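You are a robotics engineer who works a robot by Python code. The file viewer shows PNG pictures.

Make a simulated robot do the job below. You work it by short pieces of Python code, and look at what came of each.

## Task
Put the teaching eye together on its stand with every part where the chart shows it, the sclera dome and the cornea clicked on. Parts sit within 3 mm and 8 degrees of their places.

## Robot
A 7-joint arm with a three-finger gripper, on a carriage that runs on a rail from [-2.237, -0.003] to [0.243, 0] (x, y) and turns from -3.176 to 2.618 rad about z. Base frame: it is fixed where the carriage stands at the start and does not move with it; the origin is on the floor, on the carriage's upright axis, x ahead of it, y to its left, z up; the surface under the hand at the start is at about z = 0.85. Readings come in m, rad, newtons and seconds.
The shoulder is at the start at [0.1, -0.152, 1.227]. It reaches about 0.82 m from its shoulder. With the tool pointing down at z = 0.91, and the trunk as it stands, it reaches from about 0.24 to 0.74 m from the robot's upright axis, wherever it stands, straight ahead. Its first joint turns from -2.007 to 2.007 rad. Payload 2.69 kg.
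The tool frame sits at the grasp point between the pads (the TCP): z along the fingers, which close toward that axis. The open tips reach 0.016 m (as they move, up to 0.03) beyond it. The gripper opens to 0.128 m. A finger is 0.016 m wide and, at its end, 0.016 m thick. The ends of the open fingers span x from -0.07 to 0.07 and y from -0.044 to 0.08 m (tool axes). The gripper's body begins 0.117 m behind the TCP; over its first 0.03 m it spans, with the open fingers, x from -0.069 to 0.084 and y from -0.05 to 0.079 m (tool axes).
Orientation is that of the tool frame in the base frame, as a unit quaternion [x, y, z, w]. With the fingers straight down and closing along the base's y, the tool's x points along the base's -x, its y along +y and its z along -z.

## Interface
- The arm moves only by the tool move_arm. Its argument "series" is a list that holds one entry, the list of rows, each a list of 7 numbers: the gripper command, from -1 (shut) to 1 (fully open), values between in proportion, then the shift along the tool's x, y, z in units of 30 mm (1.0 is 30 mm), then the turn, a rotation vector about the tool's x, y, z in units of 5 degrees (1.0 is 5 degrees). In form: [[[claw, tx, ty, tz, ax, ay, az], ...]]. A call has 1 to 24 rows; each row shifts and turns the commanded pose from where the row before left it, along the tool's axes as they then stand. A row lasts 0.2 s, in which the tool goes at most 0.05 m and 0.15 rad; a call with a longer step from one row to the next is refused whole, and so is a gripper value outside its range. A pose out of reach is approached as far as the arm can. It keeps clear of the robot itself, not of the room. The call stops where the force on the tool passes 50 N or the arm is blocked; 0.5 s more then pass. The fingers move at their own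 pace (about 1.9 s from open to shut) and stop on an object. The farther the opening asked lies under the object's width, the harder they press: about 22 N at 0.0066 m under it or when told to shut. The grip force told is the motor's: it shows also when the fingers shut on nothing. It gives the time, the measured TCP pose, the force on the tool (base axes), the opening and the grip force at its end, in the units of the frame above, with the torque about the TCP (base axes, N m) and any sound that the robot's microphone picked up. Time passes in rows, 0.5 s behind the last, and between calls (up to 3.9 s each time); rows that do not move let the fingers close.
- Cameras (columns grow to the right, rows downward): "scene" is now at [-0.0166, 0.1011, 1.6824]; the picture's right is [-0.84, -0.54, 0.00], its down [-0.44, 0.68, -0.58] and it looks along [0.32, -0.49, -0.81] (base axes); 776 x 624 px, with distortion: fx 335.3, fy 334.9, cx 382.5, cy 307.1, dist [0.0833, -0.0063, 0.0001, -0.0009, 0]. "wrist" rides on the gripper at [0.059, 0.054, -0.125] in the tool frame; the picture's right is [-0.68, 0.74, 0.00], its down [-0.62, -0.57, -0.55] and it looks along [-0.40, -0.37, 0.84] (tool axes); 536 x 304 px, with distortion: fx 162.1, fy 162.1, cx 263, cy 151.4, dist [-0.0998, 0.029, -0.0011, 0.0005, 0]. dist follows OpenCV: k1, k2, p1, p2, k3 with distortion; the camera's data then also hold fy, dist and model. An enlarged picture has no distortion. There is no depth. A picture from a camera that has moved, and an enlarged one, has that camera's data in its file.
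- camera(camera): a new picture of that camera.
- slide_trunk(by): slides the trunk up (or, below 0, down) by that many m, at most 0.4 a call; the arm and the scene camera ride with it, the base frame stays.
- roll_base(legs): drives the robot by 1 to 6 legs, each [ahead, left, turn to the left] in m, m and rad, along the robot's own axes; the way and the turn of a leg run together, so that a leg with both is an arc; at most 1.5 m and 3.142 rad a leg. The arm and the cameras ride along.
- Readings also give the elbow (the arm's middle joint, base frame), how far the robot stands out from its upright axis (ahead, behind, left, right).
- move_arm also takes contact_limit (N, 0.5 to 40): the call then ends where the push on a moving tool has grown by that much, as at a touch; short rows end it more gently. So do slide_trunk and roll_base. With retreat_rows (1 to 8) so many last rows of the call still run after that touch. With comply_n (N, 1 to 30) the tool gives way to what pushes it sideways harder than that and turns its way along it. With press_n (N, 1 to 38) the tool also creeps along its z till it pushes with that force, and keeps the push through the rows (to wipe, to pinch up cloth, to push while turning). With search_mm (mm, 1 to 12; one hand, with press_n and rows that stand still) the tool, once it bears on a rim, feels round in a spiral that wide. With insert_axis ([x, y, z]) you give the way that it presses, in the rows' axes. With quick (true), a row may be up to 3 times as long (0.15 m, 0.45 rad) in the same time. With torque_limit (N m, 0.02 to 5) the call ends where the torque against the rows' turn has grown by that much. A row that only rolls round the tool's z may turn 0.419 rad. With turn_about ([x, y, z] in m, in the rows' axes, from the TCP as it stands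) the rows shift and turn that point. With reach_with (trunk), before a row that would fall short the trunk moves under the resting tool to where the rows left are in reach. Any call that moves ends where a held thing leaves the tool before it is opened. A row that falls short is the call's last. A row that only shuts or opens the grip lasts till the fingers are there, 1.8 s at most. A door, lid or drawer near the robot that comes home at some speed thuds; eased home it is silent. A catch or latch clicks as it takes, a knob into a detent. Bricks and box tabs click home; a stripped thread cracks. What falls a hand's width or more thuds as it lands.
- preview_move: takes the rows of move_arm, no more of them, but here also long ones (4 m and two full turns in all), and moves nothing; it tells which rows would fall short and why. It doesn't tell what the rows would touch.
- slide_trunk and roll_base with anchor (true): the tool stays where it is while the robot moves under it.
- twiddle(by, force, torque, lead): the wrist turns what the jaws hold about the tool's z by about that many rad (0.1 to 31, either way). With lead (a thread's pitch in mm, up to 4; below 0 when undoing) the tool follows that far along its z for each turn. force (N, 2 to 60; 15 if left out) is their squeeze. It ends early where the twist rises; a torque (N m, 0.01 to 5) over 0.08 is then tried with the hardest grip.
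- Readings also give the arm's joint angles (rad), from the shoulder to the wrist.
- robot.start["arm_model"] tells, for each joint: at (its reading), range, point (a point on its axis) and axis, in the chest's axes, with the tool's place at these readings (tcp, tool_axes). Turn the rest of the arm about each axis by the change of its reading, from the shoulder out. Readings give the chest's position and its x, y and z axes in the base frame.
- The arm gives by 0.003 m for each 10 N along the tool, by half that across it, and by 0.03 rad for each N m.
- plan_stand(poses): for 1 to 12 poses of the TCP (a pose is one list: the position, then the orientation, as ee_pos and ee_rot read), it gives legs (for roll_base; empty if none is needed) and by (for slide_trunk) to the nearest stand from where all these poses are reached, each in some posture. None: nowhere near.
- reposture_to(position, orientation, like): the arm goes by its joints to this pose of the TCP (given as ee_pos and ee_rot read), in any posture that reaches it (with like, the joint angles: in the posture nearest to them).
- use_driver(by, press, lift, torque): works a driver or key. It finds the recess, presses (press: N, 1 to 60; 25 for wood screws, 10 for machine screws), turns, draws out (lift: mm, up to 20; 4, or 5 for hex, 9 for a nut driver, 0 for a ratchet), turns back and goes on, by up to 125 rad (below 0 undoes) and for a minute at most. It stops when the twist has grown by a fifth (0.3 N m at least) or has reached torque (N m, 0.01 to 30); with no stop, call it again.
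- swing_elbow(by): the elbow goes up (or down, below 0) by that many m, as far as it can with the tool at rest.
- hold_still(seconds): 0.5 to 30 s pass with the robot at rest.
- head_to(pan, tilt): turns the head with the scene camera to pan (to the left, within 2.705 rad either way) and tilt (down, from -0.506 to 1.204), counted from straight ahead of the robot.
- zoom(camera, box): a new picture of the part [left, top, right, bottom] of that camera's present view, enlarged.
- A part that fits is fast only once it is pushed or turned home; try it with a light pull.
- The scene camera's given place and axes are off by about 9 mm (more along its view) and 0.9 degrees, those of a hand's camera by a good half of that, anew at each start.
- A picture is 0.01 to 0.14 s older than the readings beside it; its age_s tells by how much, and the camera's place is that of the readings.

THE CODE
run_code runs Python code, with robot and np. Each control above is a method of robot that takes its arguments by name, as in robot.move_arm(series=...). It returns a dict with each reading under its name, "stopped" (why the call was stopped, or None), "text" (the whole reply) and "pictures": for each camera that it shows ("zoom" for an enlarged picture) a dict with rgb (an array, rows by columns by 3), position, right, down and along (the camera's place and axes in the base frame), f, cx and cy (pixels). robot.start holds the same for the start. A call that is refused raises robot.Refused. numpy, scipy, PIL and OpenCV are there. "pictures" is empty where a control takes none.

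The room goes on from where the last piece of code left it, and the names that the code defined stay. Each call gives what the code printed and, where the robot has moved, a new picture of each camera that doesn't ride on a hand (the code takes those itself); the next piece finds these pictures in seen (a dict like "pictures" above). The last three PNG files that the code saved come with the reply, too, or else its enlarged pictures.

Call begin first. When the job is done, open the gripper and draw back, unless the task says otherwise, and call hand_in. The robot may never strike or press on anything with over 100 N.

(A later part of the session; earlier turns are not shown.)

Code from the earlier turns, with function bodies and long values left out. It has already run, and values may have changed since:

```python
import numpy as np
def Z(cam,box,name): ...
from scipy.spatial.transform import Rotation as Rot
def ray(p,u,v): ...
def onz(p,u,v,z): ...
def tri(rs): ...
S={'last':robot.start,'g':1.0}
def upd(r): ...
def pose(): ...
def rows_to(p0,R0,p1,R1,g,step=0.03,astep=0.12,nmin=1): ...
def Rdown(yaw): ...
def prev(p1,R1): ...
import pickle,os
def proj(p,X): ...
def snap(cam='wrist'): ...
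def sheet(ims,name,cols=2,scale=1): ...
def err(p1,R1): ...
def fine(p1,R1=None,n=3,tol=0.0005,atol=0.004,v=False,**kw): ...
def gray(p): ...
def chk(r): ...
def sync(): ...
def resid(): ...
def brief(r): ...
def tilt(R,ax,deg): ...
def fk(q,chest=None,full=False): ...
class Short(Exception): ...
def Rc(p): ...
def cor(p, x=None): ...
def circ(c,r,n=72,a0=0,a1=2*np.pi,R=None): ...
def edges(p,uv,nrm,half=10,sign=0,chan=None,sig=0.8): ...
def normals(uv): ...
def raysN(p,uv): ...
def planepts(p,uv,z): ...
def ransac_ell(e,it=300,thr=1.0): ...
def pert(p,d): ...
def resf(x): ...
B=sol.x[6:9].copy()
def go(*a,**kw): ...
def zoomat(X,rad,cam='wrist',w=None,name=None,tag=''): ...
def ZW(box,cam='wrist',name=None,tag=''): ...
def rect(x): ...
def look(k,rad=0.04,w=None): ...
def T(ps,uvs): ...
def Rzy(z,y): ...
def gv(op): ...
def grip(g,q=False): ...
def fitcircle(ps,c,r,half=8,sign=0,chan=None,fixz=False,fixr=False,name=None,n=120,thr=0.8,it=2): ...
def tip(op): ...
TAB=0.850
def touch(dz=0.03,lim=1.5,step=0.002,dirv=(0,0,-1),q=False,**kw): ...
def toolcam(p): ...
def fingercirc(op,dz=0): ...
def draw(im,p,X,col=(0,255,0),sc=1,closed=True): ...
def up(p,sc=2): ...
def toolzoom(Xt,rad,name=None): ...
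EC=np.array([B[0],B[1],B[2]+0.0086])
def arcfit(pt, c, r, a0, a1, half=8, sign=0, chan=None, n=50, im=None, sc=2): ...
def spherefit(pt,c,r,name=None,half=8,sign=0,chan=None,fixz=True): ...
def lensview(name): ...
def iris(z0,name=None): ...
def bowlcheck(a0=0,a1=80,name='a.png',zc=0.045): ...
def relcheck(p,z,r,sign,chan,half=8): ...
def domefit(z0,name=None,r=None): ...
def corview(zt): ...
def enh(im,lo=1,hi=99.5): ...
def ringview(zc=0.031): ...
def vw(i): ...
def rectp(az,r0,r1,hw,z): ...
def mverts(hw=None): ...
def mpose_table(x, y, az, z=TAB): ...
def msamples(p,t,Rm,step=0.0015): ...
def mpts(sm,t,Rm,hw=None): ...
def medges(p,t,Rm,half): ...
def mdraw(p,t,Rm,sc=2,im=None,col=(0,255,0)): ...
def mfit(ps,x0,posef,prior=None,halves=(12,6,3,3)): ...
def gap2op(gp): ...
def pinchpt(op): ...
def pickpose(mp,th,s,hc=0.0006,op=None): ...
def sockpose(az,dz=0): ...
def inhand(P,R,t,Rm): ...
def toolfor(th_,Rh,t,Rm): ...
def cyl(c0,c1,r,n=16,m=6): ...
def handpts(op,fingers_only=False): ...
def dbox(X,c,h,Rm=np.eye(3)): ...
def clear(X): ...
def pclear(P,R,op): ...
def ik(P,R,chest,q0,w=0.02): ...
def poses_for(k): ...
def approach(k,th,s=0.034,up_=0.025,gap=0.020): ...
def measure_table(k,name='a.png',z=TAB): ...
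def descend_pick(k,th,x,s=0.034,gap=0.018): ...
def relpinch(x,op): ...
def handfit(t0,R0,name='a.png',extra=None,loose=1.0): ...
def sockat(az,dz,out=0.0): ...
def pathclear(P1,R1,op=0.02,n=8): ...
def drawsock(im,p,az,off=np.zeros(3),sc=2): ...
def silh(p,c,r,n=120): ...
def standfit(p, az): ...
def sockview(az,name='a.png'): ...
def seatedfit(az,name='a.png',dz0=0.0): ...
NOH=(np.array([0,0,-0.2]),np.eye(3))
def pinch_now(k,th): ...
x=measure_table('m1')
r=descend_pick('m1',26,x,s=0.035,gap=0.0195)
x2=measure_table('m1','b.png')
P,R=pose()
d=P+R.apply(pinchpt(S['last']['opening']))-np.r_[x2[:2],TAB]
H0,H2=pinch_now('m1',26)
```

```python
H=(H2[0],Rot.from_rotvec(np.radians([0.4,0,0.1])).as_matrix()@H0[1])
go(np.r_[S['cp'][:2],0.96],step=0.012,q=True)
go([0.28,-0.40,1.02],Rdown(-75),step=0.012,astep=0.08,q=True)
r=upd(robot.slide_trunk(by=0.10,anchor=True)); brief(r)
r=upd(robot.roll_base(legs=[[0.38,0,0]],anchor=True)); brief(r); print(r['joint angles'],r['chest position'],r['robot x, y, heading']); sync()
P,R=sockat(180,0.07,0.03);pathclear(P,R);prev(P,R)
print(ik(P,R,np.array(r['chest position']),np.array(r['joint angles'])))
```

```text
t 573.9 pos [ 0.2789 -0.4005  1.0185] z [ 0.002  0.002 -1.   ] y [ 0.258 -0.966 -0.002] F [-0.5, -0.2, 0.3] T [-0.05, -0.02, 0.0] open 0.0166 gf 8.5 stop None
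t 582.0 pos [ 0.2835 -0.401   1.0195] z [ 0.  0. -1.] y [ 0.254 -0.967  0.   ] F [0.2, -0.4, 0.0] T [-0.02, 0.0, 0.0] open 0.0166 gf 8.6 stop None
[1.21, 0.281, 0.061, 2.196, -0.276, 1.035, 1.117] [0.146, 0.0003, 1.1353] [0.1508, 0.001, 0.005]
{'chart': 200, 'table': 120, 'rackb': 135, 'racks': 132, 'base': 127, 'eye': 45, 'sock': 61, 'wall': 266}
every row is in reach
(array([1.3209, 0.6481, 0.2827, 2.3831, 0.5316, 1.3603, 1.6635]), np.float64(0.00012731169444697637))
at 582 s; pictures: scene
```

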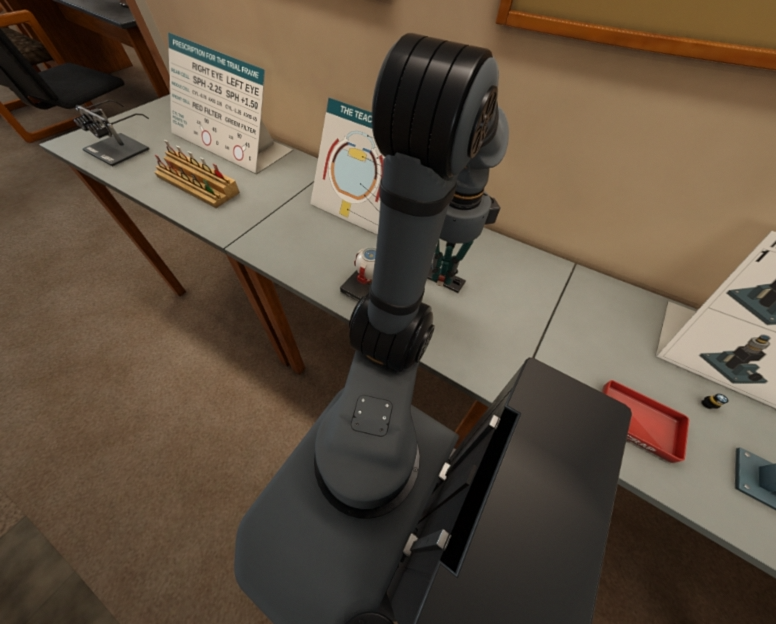

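```python
go(P,R,step=0.012,astep=0.08,tail=1);print(S['last']['joint angles'])
P,R=sockat(180,0.05,0.018);go(P,R,step=0.008,tail=1)
P,R=sockat(180,0.035,0.012);go(P,R,step=0.008,tail=1)
P,R=sockat(180,0.020,0.0035);go(P,R,step=0.004,tail=2);print(S['last']['joint angles'])
rel,Rm=sockview(180)
```

```text
t 587.9 pos [ 0.3668 -0.3829  1.0363] z [ 0.787  0.002 -0.617] y [-0.617 -0.007 -0.787] F [0.4, 0.0, -0.4] T [-0.06, -0.02, -0.01] open 0.0166 gf 8.8 stop None
   resid mm [-0.9  0.2 -1.2] deg [-0.15  0.01  0.02]
[1.271, 0.73, 0.297, 2.365, 0.503, 1.379, 1.649]
t 589.1 pos [ 0.3802 -0.3827  1.0177] z [ 0.787  0.002 -0.617] y [-0.617 -0.007 -0.787] F [0.9, 0.4, 0.9] T [-0.02, 0.06, 0.0] open 0.0166 gf 8.2 stop None
   resid mm [0.5 0.4 0.2] deg [-0.15  0.01  0.02]
t 590.0 pos [ 0.3851 -0.3819  1.001 ] z [ 0.79  -0.    -0.613] y [-0.613 -0.006 -0.79 ] F [0.1, -0.3, 0.0] T [-0.01, -0.01, 0.0] open 0.0166 gf 8.9 stop None
   resid mm [-0.6  1.1 -1.5] deg [-0.18 -0.25 -0.09]
t 591.5 pos [ 0.3955 -0.3816  0.9878] z [ 0.79  -0.    -0.613] y [-0.613 -0.006 -0.79 ] F [-0.05, 0.23, -0.55] T [-0.02, -0.05, 0.02] open 0.0166 gf 8.5 stop None
   resid mm [1.3 1.4 0.3] deg [-0.18 -0.25 -0.09]
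[1.169, 0.777, 0.471, 2.403, 0.695, 1.208, 1.524]
stand off [-0.1 -0.  -0.5] foot rel (lat,out,up) mm [ 0.61  4.3  20.75]
at 592 s; pictures: scene, a.png
```

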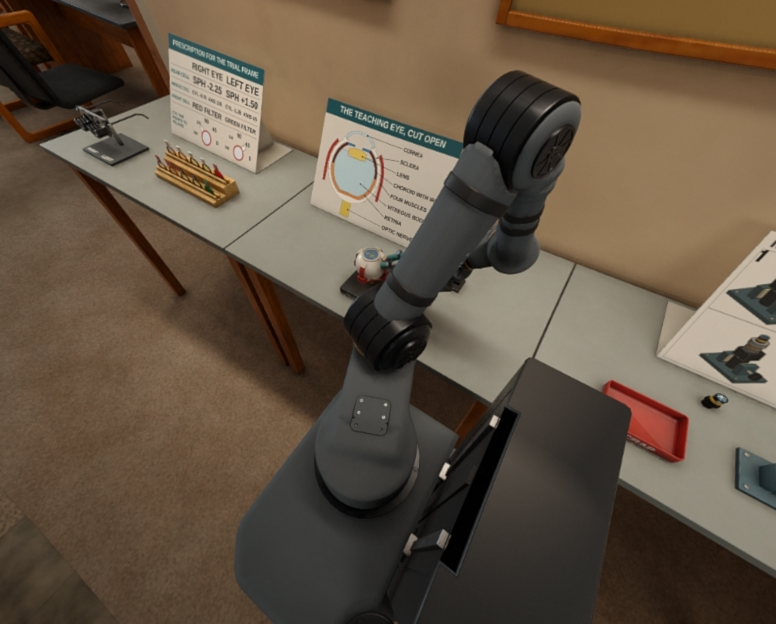

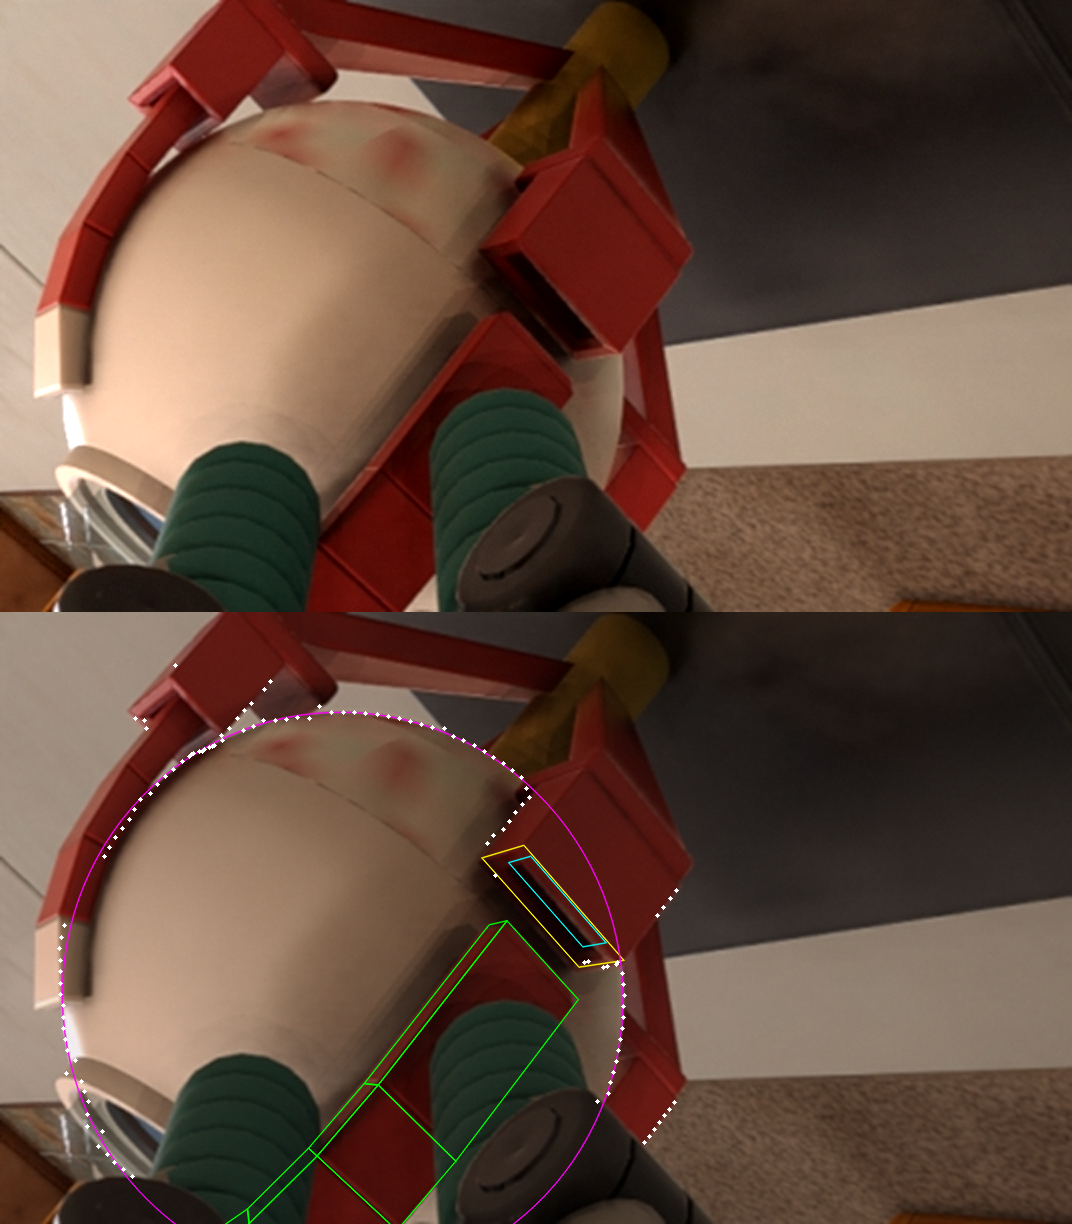

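```python
go(S['cp']-Rm@[rel[0]*0.7,rel[1]-0.0003,rel[2]-0.0165],step=0.002,tail=2)
rel,Rm=sockview(180,'b.png')
if np.abs(rel[:2]).max()<0.0012:
    go(S['cp']-Rm@[rel[0]*0.6,(rel[1]-0.0002)*0.6,0.001],q=True)
    r=touch(0.016,1.5,0.001)
    r=upd(robot.hold_still(seconds=0.5));brief(r)
    rel,Rm=sockview(180)
```

```text
t 592.6 pos [ 0.397  -0.3827  0.9826] z [ 0.787  0.004 -0.617] y [-0.617 -0.004 -0.787] F [-0.17, -0.26, -0.04] T [0.0, -0.02, 0.02] open 0.0166 gf 8.7 stop None
   resid mm [-1.6  0.4 -0.8] deg [0.08 0.1  0.04]
stand off [-0.3  0.7  0.7] foot rel (lat,out,up) mm [ 0.1   0.54 15.74]
t 594.8 pos [ 0.3999 -0.3836  0.9778] z [ 0.787  0.004 -0.617] y [-0.617 -0.004 -0.787] F [-0.3, -0.3, -0.8] T [-0.01, 0.01, 0.01] open 0.0166 gf 8.6 stop stopped in row 7: the force on the tool changed by as much as was asked; the commanded pose now lies on the row's line, as far along as the tool got
   | stopped in row 7: the force on the tool changed by as much as was asked; the commanded pose now lies on the row's line, as far along as the tool got
   resid mm [ 1.9 -0.6 11.5] deg [0.05 0.06 0.02]
   (synced)
t 595.3 pos [ 0.3998 -0.3836  0.9778] z [ 0.787  0.004 -0.617] y [-0.617 -0.004 -0.787] F [0.07, 0.1, -0.19] T [0.01, 0.01, 0.02] open 0.0166 gf 8.6 stop None
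stand off [ 0.9 -0.3 -0.6] foot rel (lat,out,up) mm [-0.34  0.28 11.33]
at 595 s; pictures: scene, b.png, a.png
```

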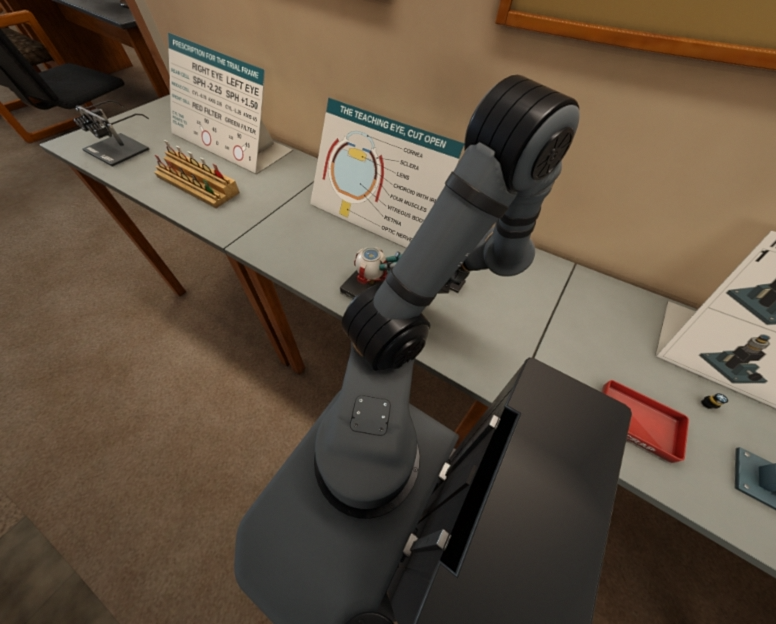

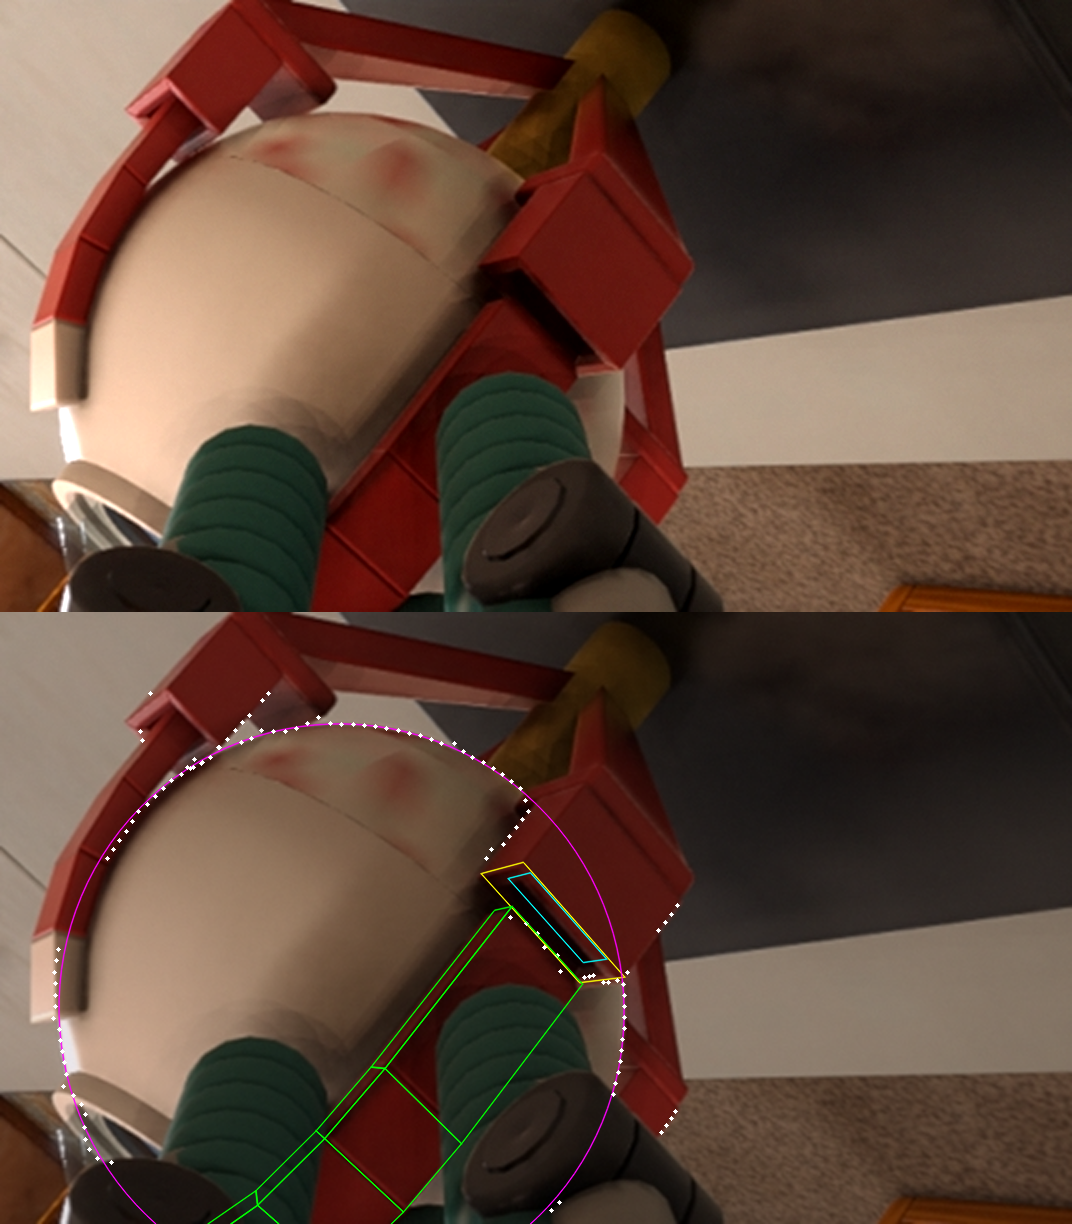

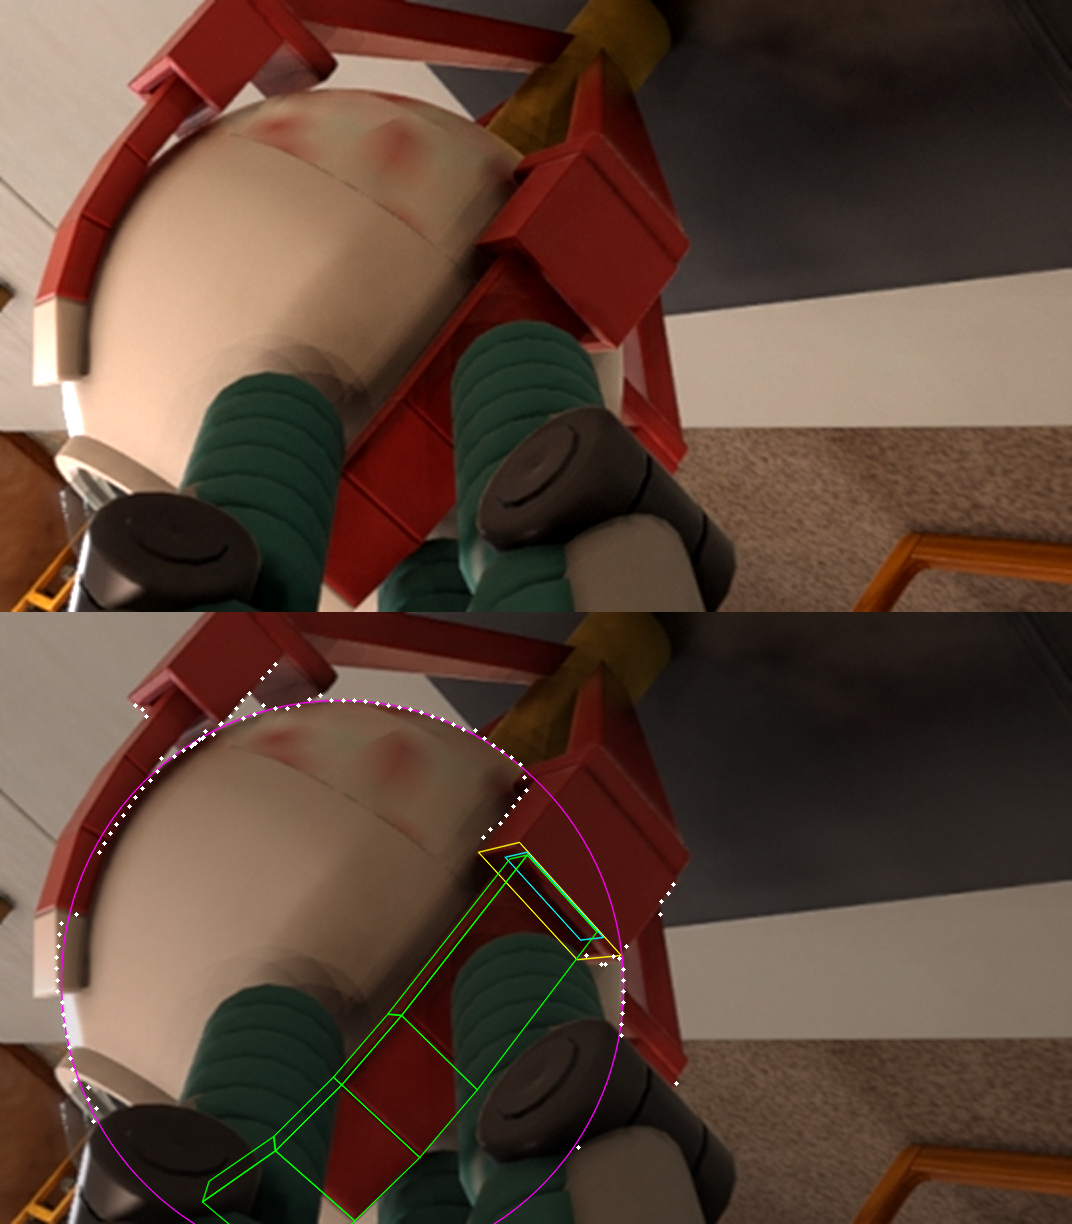

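```python
go(S['cp']+Rm@[0.0003,0.0,0.0005],q=True)
r=touch(0.0125,2.0,0.0008)
r=upd(robot.hold_still(seconds=0.5));brief(r)
rel,Rm=sockview(180)
```

```text
t 599.8 pos [ 0.3978 -0.3834  0.9678] z [ 0.789  0.001 -0.614] y [-0.614 -0.006 -0.789] F [-0.3, -0.5, 0.4] T [0.03, 0.01, 0.04] open 0.0166 gf 8.9 stop stopped in row 16: the force on the tool changed by as much as was asked; the commanded pose now lies on the row's line, as far along as the tool got
   | stopped in row 16: the force on the tool changed by as much as was asked; the commanded pose now lies on the row's line, as far along as the tool got
   resid mm [-0.2 -0.7  1.6] deg [-0.07 -0.17 -0.04]
   (synced)
t 600.3 pos [ 0.3978 -0.3834  0.9678] z [ 0.789  0.001 -0.614] y [-0.614 -0.006 -0.789] F [0.64, -0.22, 0.62] T [0.01, 0.01, -0.01] open 0.0166 gf 8.1 stop None
stand off [ 0.4  0.6 -0.8] foot rel (lat,out,up) mm [0.25 0.3  0.88]
at 600 s; pictures: scene, a.png
```

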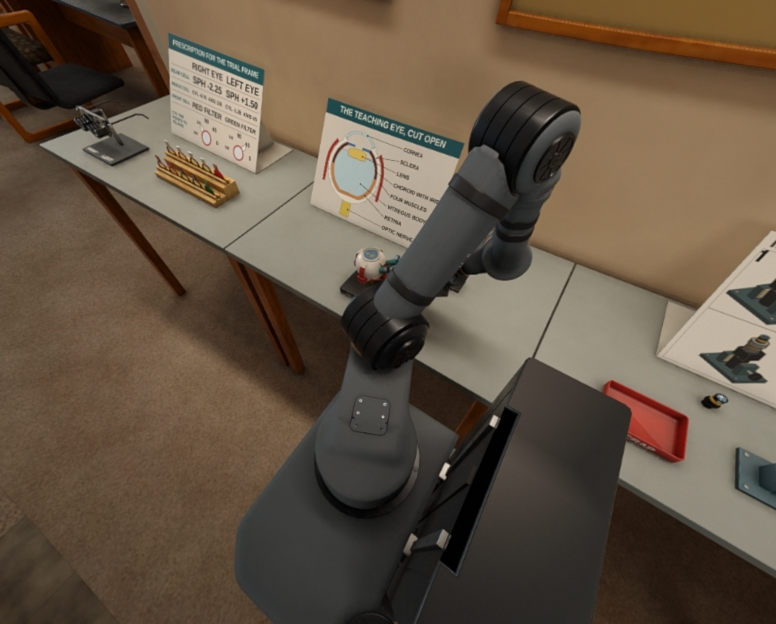

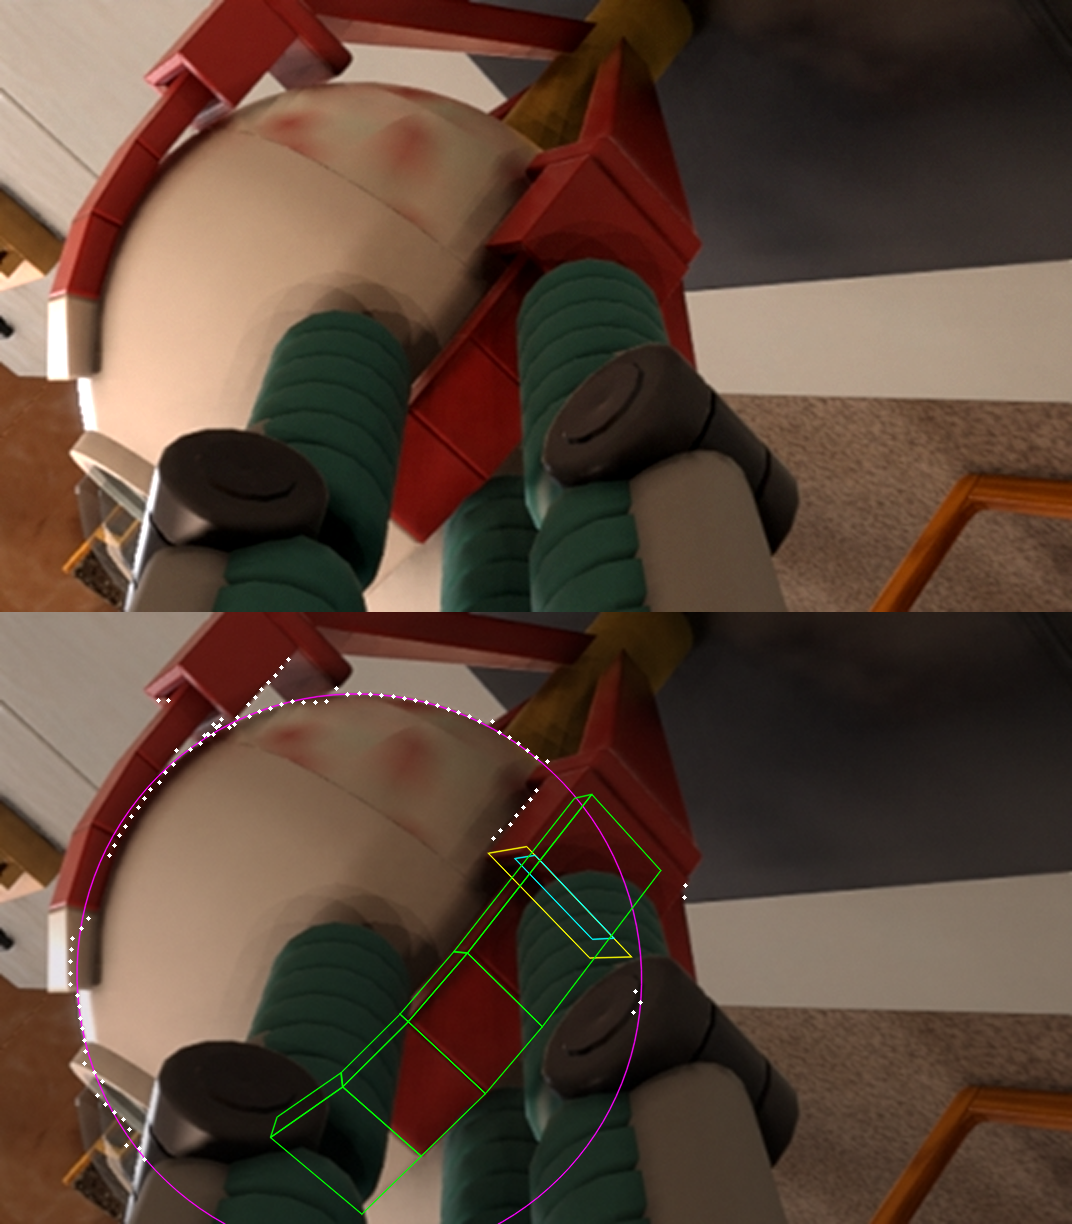

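```python
r=grip(gv(0.026)); r=upd(robot.hold_still(seconds=0.7));brief(r)
H=NOH
go(S['cp']-S['cR'].apply([0,0,0.035]),step=0.005,q=True)
P,R=[0.40,-0.383,1.07],tilt(Rdown(-150),[0,1,0],-20);assert pathclear(P,R,0.026)>0.018
go(P,R,step=0.015,q=True);grip(gv(0.11),q=True)
FV=[]
for yaw in (-137,-92,-47,-2,43,88,133):
    go([B[0],B[1],1.06],Rdown(yaw),q=True,tail=2)
    FV.append(zoomat(EC+[0,0,0.012],0.052,tag='final'))
sheet([up(p,1.5)[:,150:650] for p in FV],'a.png',cols=4)
```

```text
t 601.7 pos [ 0.3977 -0.383   0.9682] z [ 0.789  0.001 -0.614] y [-0.614 -0.006 -0.789] F [-1.63, 0.81, 0.6] T [-0.02, -0.03, 0.03] open 0.0258 gf 0.1 stop None
t 602.4 pos [ 0.3978 -0.383   0.9682] z [ 0.788 -0.    -0.615] y [-0.615 -0.006 -0.788] F [-2.26, 0.52, 1.91] T [-0.02, -0.02, -0.01] open 0.0258 gf 0.0 stop None
{'chart': 203, 'table': 98, 'rackb': 142, 'racks': 144, 'base': 90, 'eye': 33, 'sock': 41, 'wall': 305}
at 621 s; pictures: scene, a.png
```

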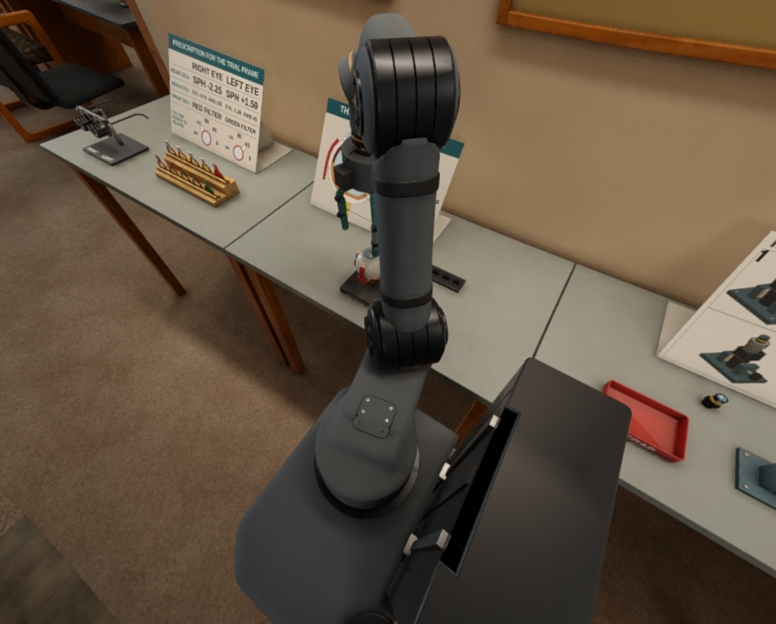

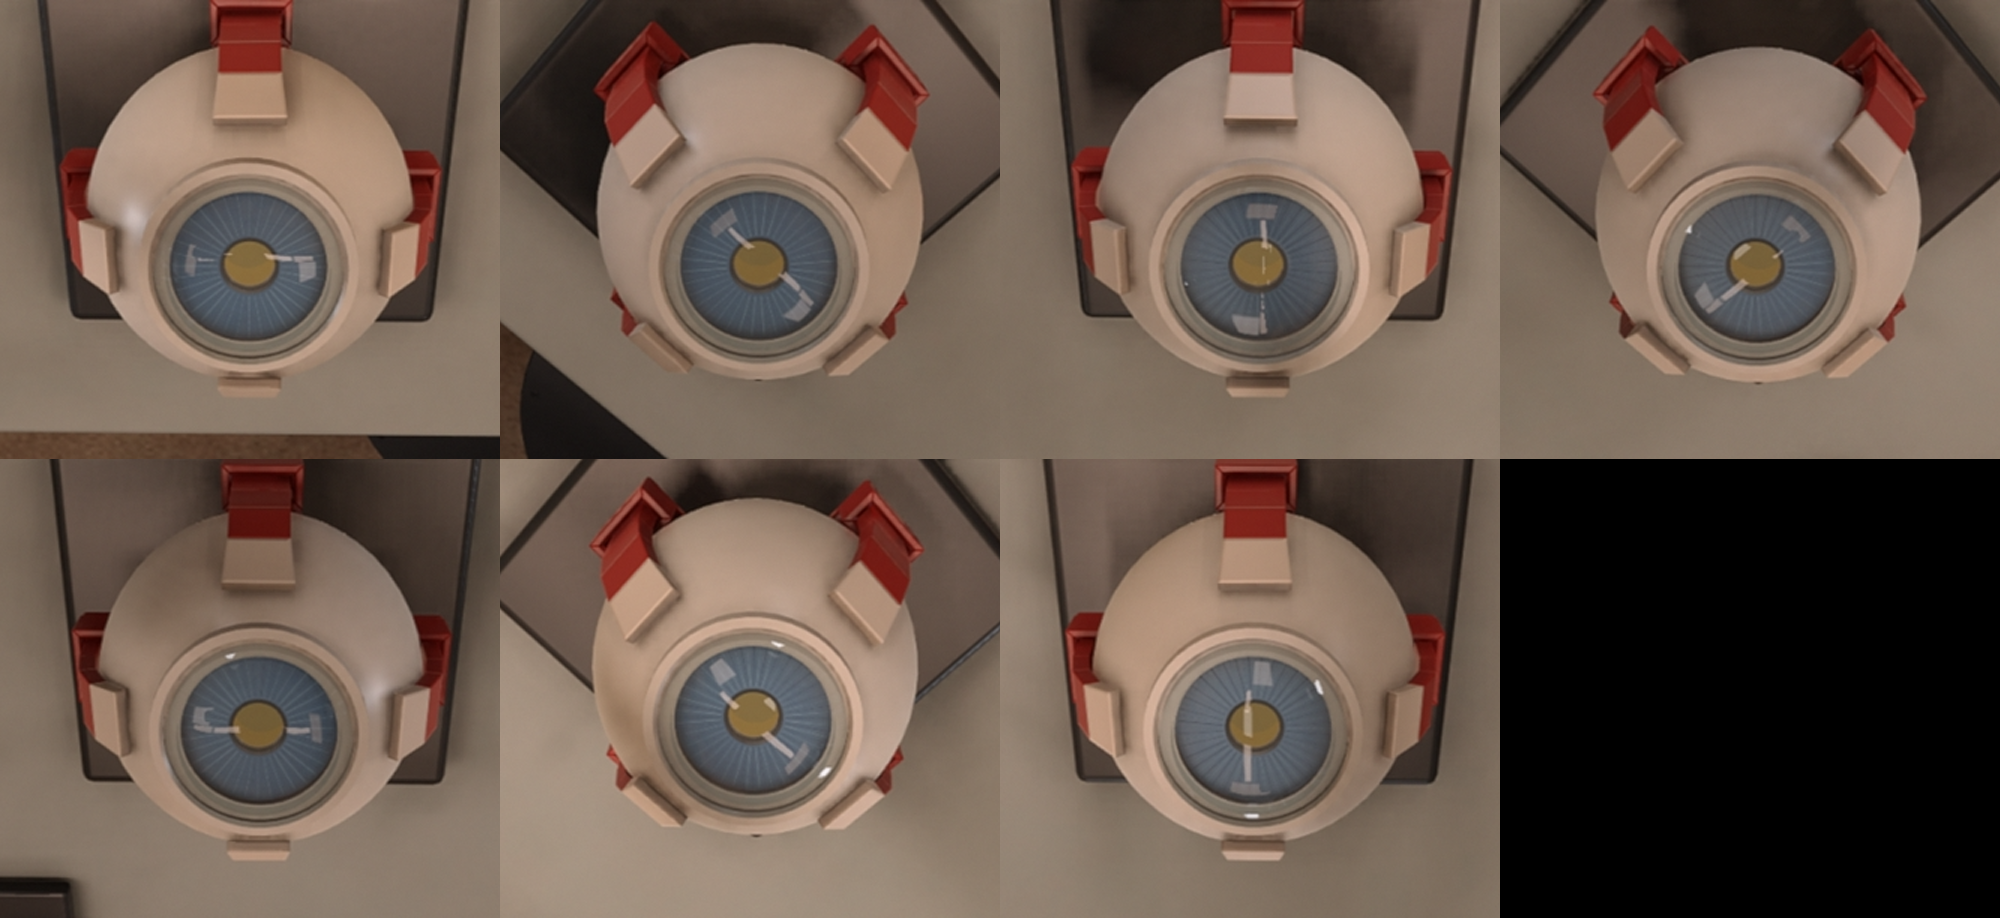

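```python
RV=[]
for p in FV:
    im=up(p);x=arcfit(p,EC+[0,0,0.0318],0.0168,0,360,half=7,sign=1,chan=[1,0,-0.7],n=90)
    o=dict(p);o['position']=p['position']-np.r_[x-EC[:2],0];RV.append(o)
res={}
for az in (0,90,180,-90):
    t0,R0=sockpose(az)
    ps=[p for p in RV if np.cos(np.arctan2(*(p['position']-EC)[[1,0]])-np.radians(az))>-0.1]
    pf=lambda x,j,t0=t0,R0=R0:(t0+R0@x[:3],R0@Rot.from_rotvec(x[3:6]).as_matrix())
    x=mfit(ps,np.r_[0,0,0,0.03,0,0],pf,lambda x:np.r_[x[0]/0.0003,x[1]/0.0003,x[2]/0.003,x[3]/0.2,x[4]/0.1,x[5]/0.1],halves=(5,3,3))
    t,Rm=pf(x,0);res[az]=(t,Rm);v=mverts();dv=np.linalg.norm(v@Rm.T+t-(v@R0.T+t0),axis=1)
    print(az,len(ps),'foot mm',np.round(x[:3]*1000,1),'tilt deg',np.round(np.degrees(x[3:]),1),'max vertex dev mm',round(dv.max()*1000,1))
vis=[]
for p in (RV[1],RV[4]):
    im=up(p,3)
    for az in res: mdraw(p,*sockpose(az),sc=3,im=im)
    vis.append(im[:,350:1250])
sheet(vis,'a.png')
```

```text
arc centre mm [ 464.74 -383.54] med res 0.1
arc centre mm [ 463.37 -383.81] med res 0.03
arc centre mm [ 464.01 -383.75] med res 0.02
arc centre mm [ 464.03 -383.17] med res 0.1
arc centre mm [ 464.57 -383.52] med res 0.03
arc centre mm [ 462.3  -382.18] med res 0.12
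arc centre mm [ 463.86 -383.72] med res 0.1
n [86, 55, 37, 58, 79] med px 1.17
0 5 foot mm [0.3 2.7 1.3] tilt deg [ 5.5 -0.5  1.1] max vertex dev mm 3.2
n [79, 51, 35, 50, 86] med px 1.53
90 5 foot mm [0.1 1.7 0.3] tilt deg [ 3.4 -0.5  0.5] max vertex dev mm 1.8
n [82, 73, 55, 37] med px 1.03
180 4 foot mm [0.5 1.9 1.5] tilt deg [ 4.5 -0.3  0.5] max vertex dev mm 2.7
n [35, 54, 84, 72] med px 1.41
-90 4 foot mm [-0.1  2.1  0.1] tilt deg [ 3.7 -0.1  2.1] max vertex dev mm 2.3
at 621 s; pictures: a.png
```

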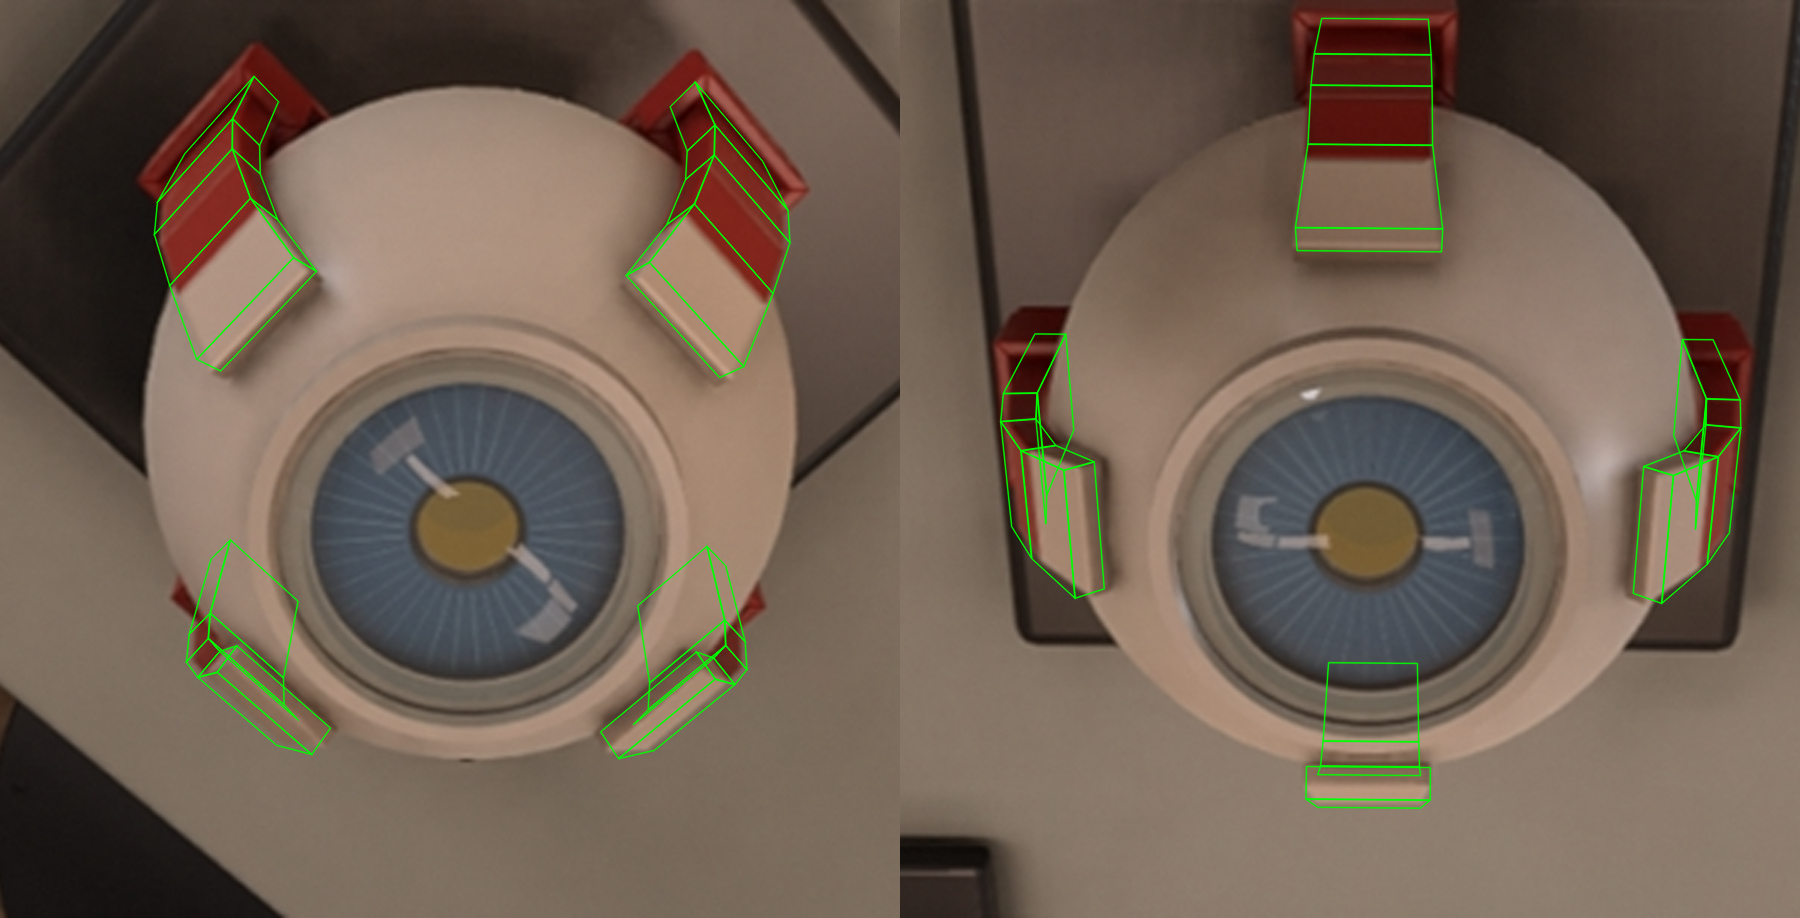

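```python
_ms=msamples
def msamples(p,t,Rm,step=0.0015):
    return [s for s in _ms(p,t,Rm,step) if min(s[0],s[1])//4>=2]
for az in (0,90,180,-90):
    t0,R0=sockpose(az)
    ps=[p for p in RV if np.cos(np.arctan2(*(p['position']-EC)[[1,0]])-np.radians(az))>-0.1]
    pf=lambda x,j,t0=t0,R0=R0:(t0+R0@x[:3],R0@Rot.from_rotvec(x[3:6]).as_matrix())
    x=mfit(ps,np.r_[0,0,0,0.025,0,0],pf,lambda x:np.r_[x[0]/0.0001,x[1]/0.0001,x[2]/0.003,x[3]/0.2,x[4]/0.1,x[5]/0.1],halves=(4,2,2))
    t,Rm=pf(x,0);v=mverts();dv=np.linalg.norm(v@Rm.T+t-(v@R0.T+t0),axis=1)
    print(az,'foot mm',np.round(x[:3]*1000,1),'tilt deg',np.round(np.degrees(x[3:]),1),'max vertex dev mm',round(dv.max()*1000,1))
msamples=_ms
go([B[0],B[1],1.06],Rdown(43),q=True);grip(gv(0.008),q=True)
go([B[0],B[1],1.024],Rdown(43),step=0.006,q=True,tail=1)
r=touch(0.013,5.0,0.0007)
go([B[0],B[1],1.07],Rdown(43),step=0.006,tail=1)
```

```text
n [37, 35, 37, 35, 36] med px 0.87
0 foot mm [0.  1.2 1.3] tilt deg [ 3.5  0.1 -0. ] max vertex dev mm 2.2
n [47, 37, 37, 37, 51] med px 0.79
90 foot mm [-0.  -0.   0.2] tilt deg [ 1.2 -0.2 -0.4] max vertex dev mm 1.1
n [36, 43, 36, 37] med px 0.66
180 foot mm [-0.   0.2  1.5] tilt deg [2.3 0.2 0.9] max vertex dev mm 2.3
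n [37, 35, 40, 44] med px 0.4
-90 foot mm [-0.   0.   1.1] tilt deg [1.7 0.1 1. ] max vertex dev mm 1.8
t 630.3 pos [ 0.4642 -0.3838  1.018 ] z [-0.001  0.003 -1.   ] y [0.733 0.68  0.001] F [0.4, 0.7, 0.7] T [-0.02, -0.02, 0.01] open 0.0089 gf 0.0 stop stopped in row 13: the force on the tool changed by as much as was asked; the commanded pose now lies on the row's line, as far along as the tool got
   | stopped in row 13: the force on the tool changed by as much as was asked; the commanded pose now lies on the row's line, as far along as the tool got
   resid mm [ 0.5 -0.3  6.8] deg [ 0.11  0.04 -0.11]
   (synced)
t 632.3 pos [ 0.4638 -0.3823  1.0691] z [-0.002  0.001 -1.   ] y [ 0.729  0.685 -0.001] F [-0.6, 0.8, -0.2] T [0.03, 0.05, -0.01] open 0.0089 gf 0.1 stop None
   resid mm [ 0.2  0.9 -0.9] deg [0.05 0.11 0.23]
at 632 s; pictures: scene
```

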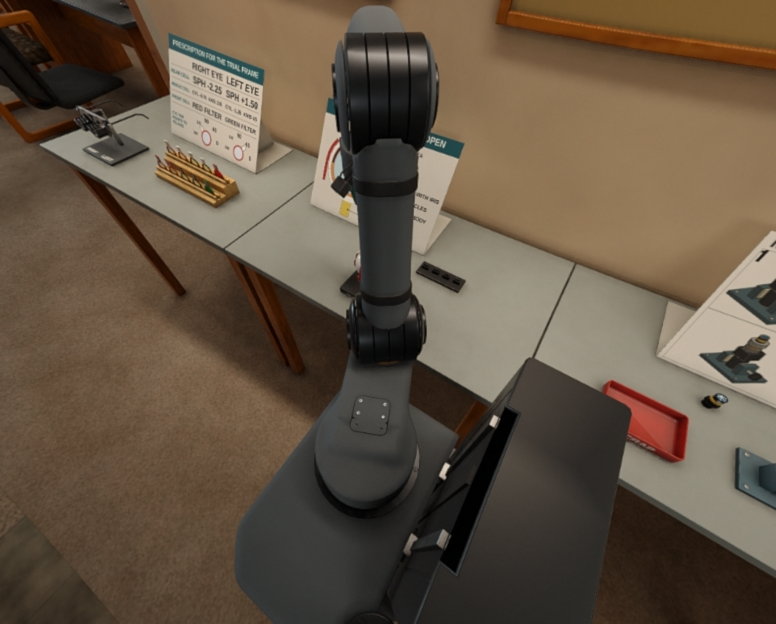

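```python
grip(gv(0.09),q=True)
P,R=[0.37,-0.383,1.03],tilt(Rdown(133),[0,1,0],-25);assert pathclear(P,R,0.09)>0.02
go(P,R,step=0.02,q=True,tail=2)
p=zoomat(EC+[-0.01,0,0.005],0.05);off,e=standfit(p,180);print(off*1000)
im=up(p,2.5)
for az in (180,90,-90):
    t,Rm=sockpose(az);mdraw(p,t+off,Rm,sc=2.5,im=im)
sheet([up(p,2.5)[:,250:1100],im[:,250:1100]],'a.png')
go([0.28,-0.42,1.12],Rdown(90),g=1.0,q=True)
go([0.16,-0.44,1.15],Rdown(90),tail=2)
r=upd(robot.hold_still(seconds=3));brief(r)
s1=zoomat(EC,0.09,'scene',name='b.png')
```

```text
{'chart': 188, 'table': 138, 'rackb': 151, 'racks': 143, 'base': 140, 'eye': 49, 'sock': 85, 'wall': 347}
[ 0.7482  0.0709 -0.8747]
t 641.2 pos [ 0.1611 -0.4413  1.1507] z [-0.002  0.004 -1.   ] y [0.    1.    0.004] F [-0.37, -0.08, 0.11] T [-0.04, -0.03, 0.0] open 0.128 gf 0.1 stop None
   resid mm [ 1.1 -1.3  0.7] deg [0.23 0.11 0.  ]
t 644.2 pos [ 0.1609 -0.4413  1.1507] z [-0.002  0.004 -1.   ] y [0.    1.    0.004] F [-0.14, 0.09, 0.06] T [0.01, 0.03, -0.01] open 0.128 gf 0.1 stop None
at 644 s; pictures: scene, a.png, b.png
```

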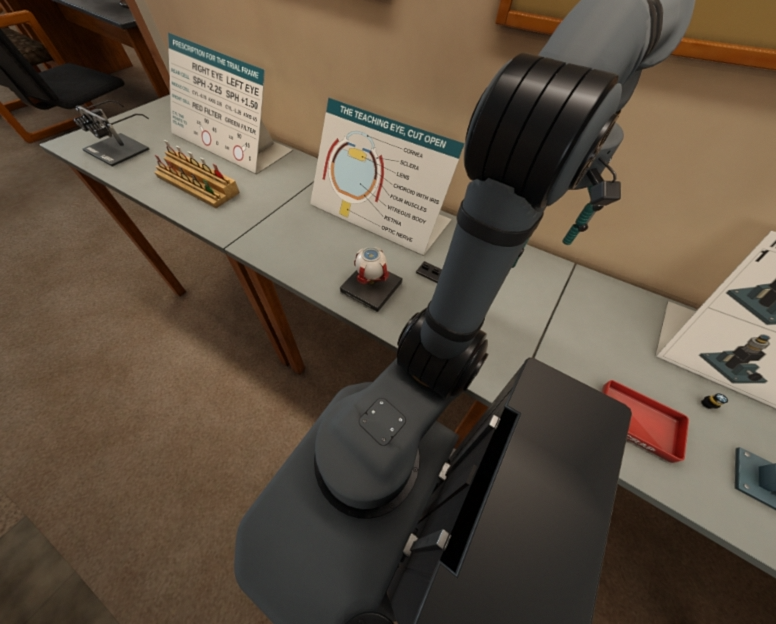

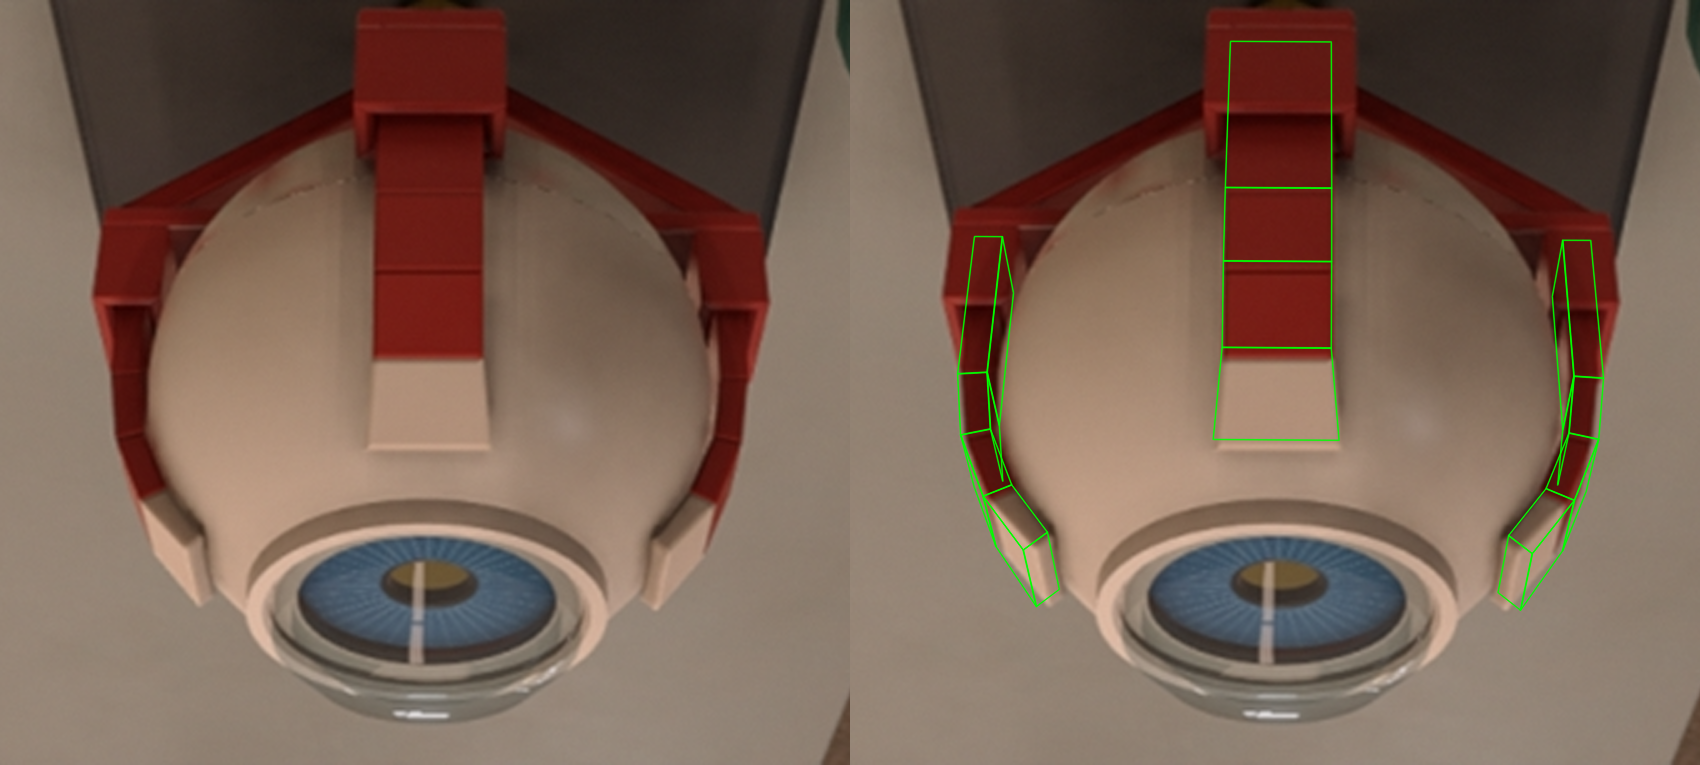

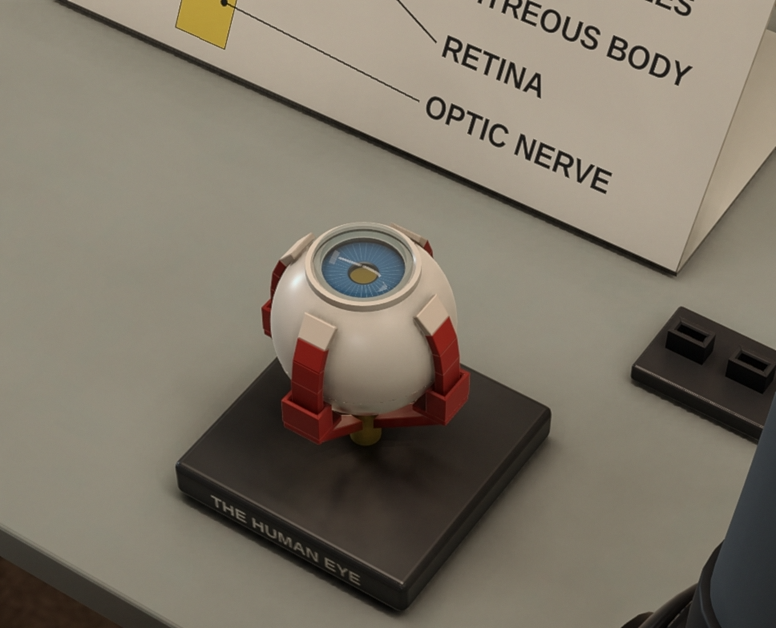

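Request:
hand_in()

```text
Handed in.
```

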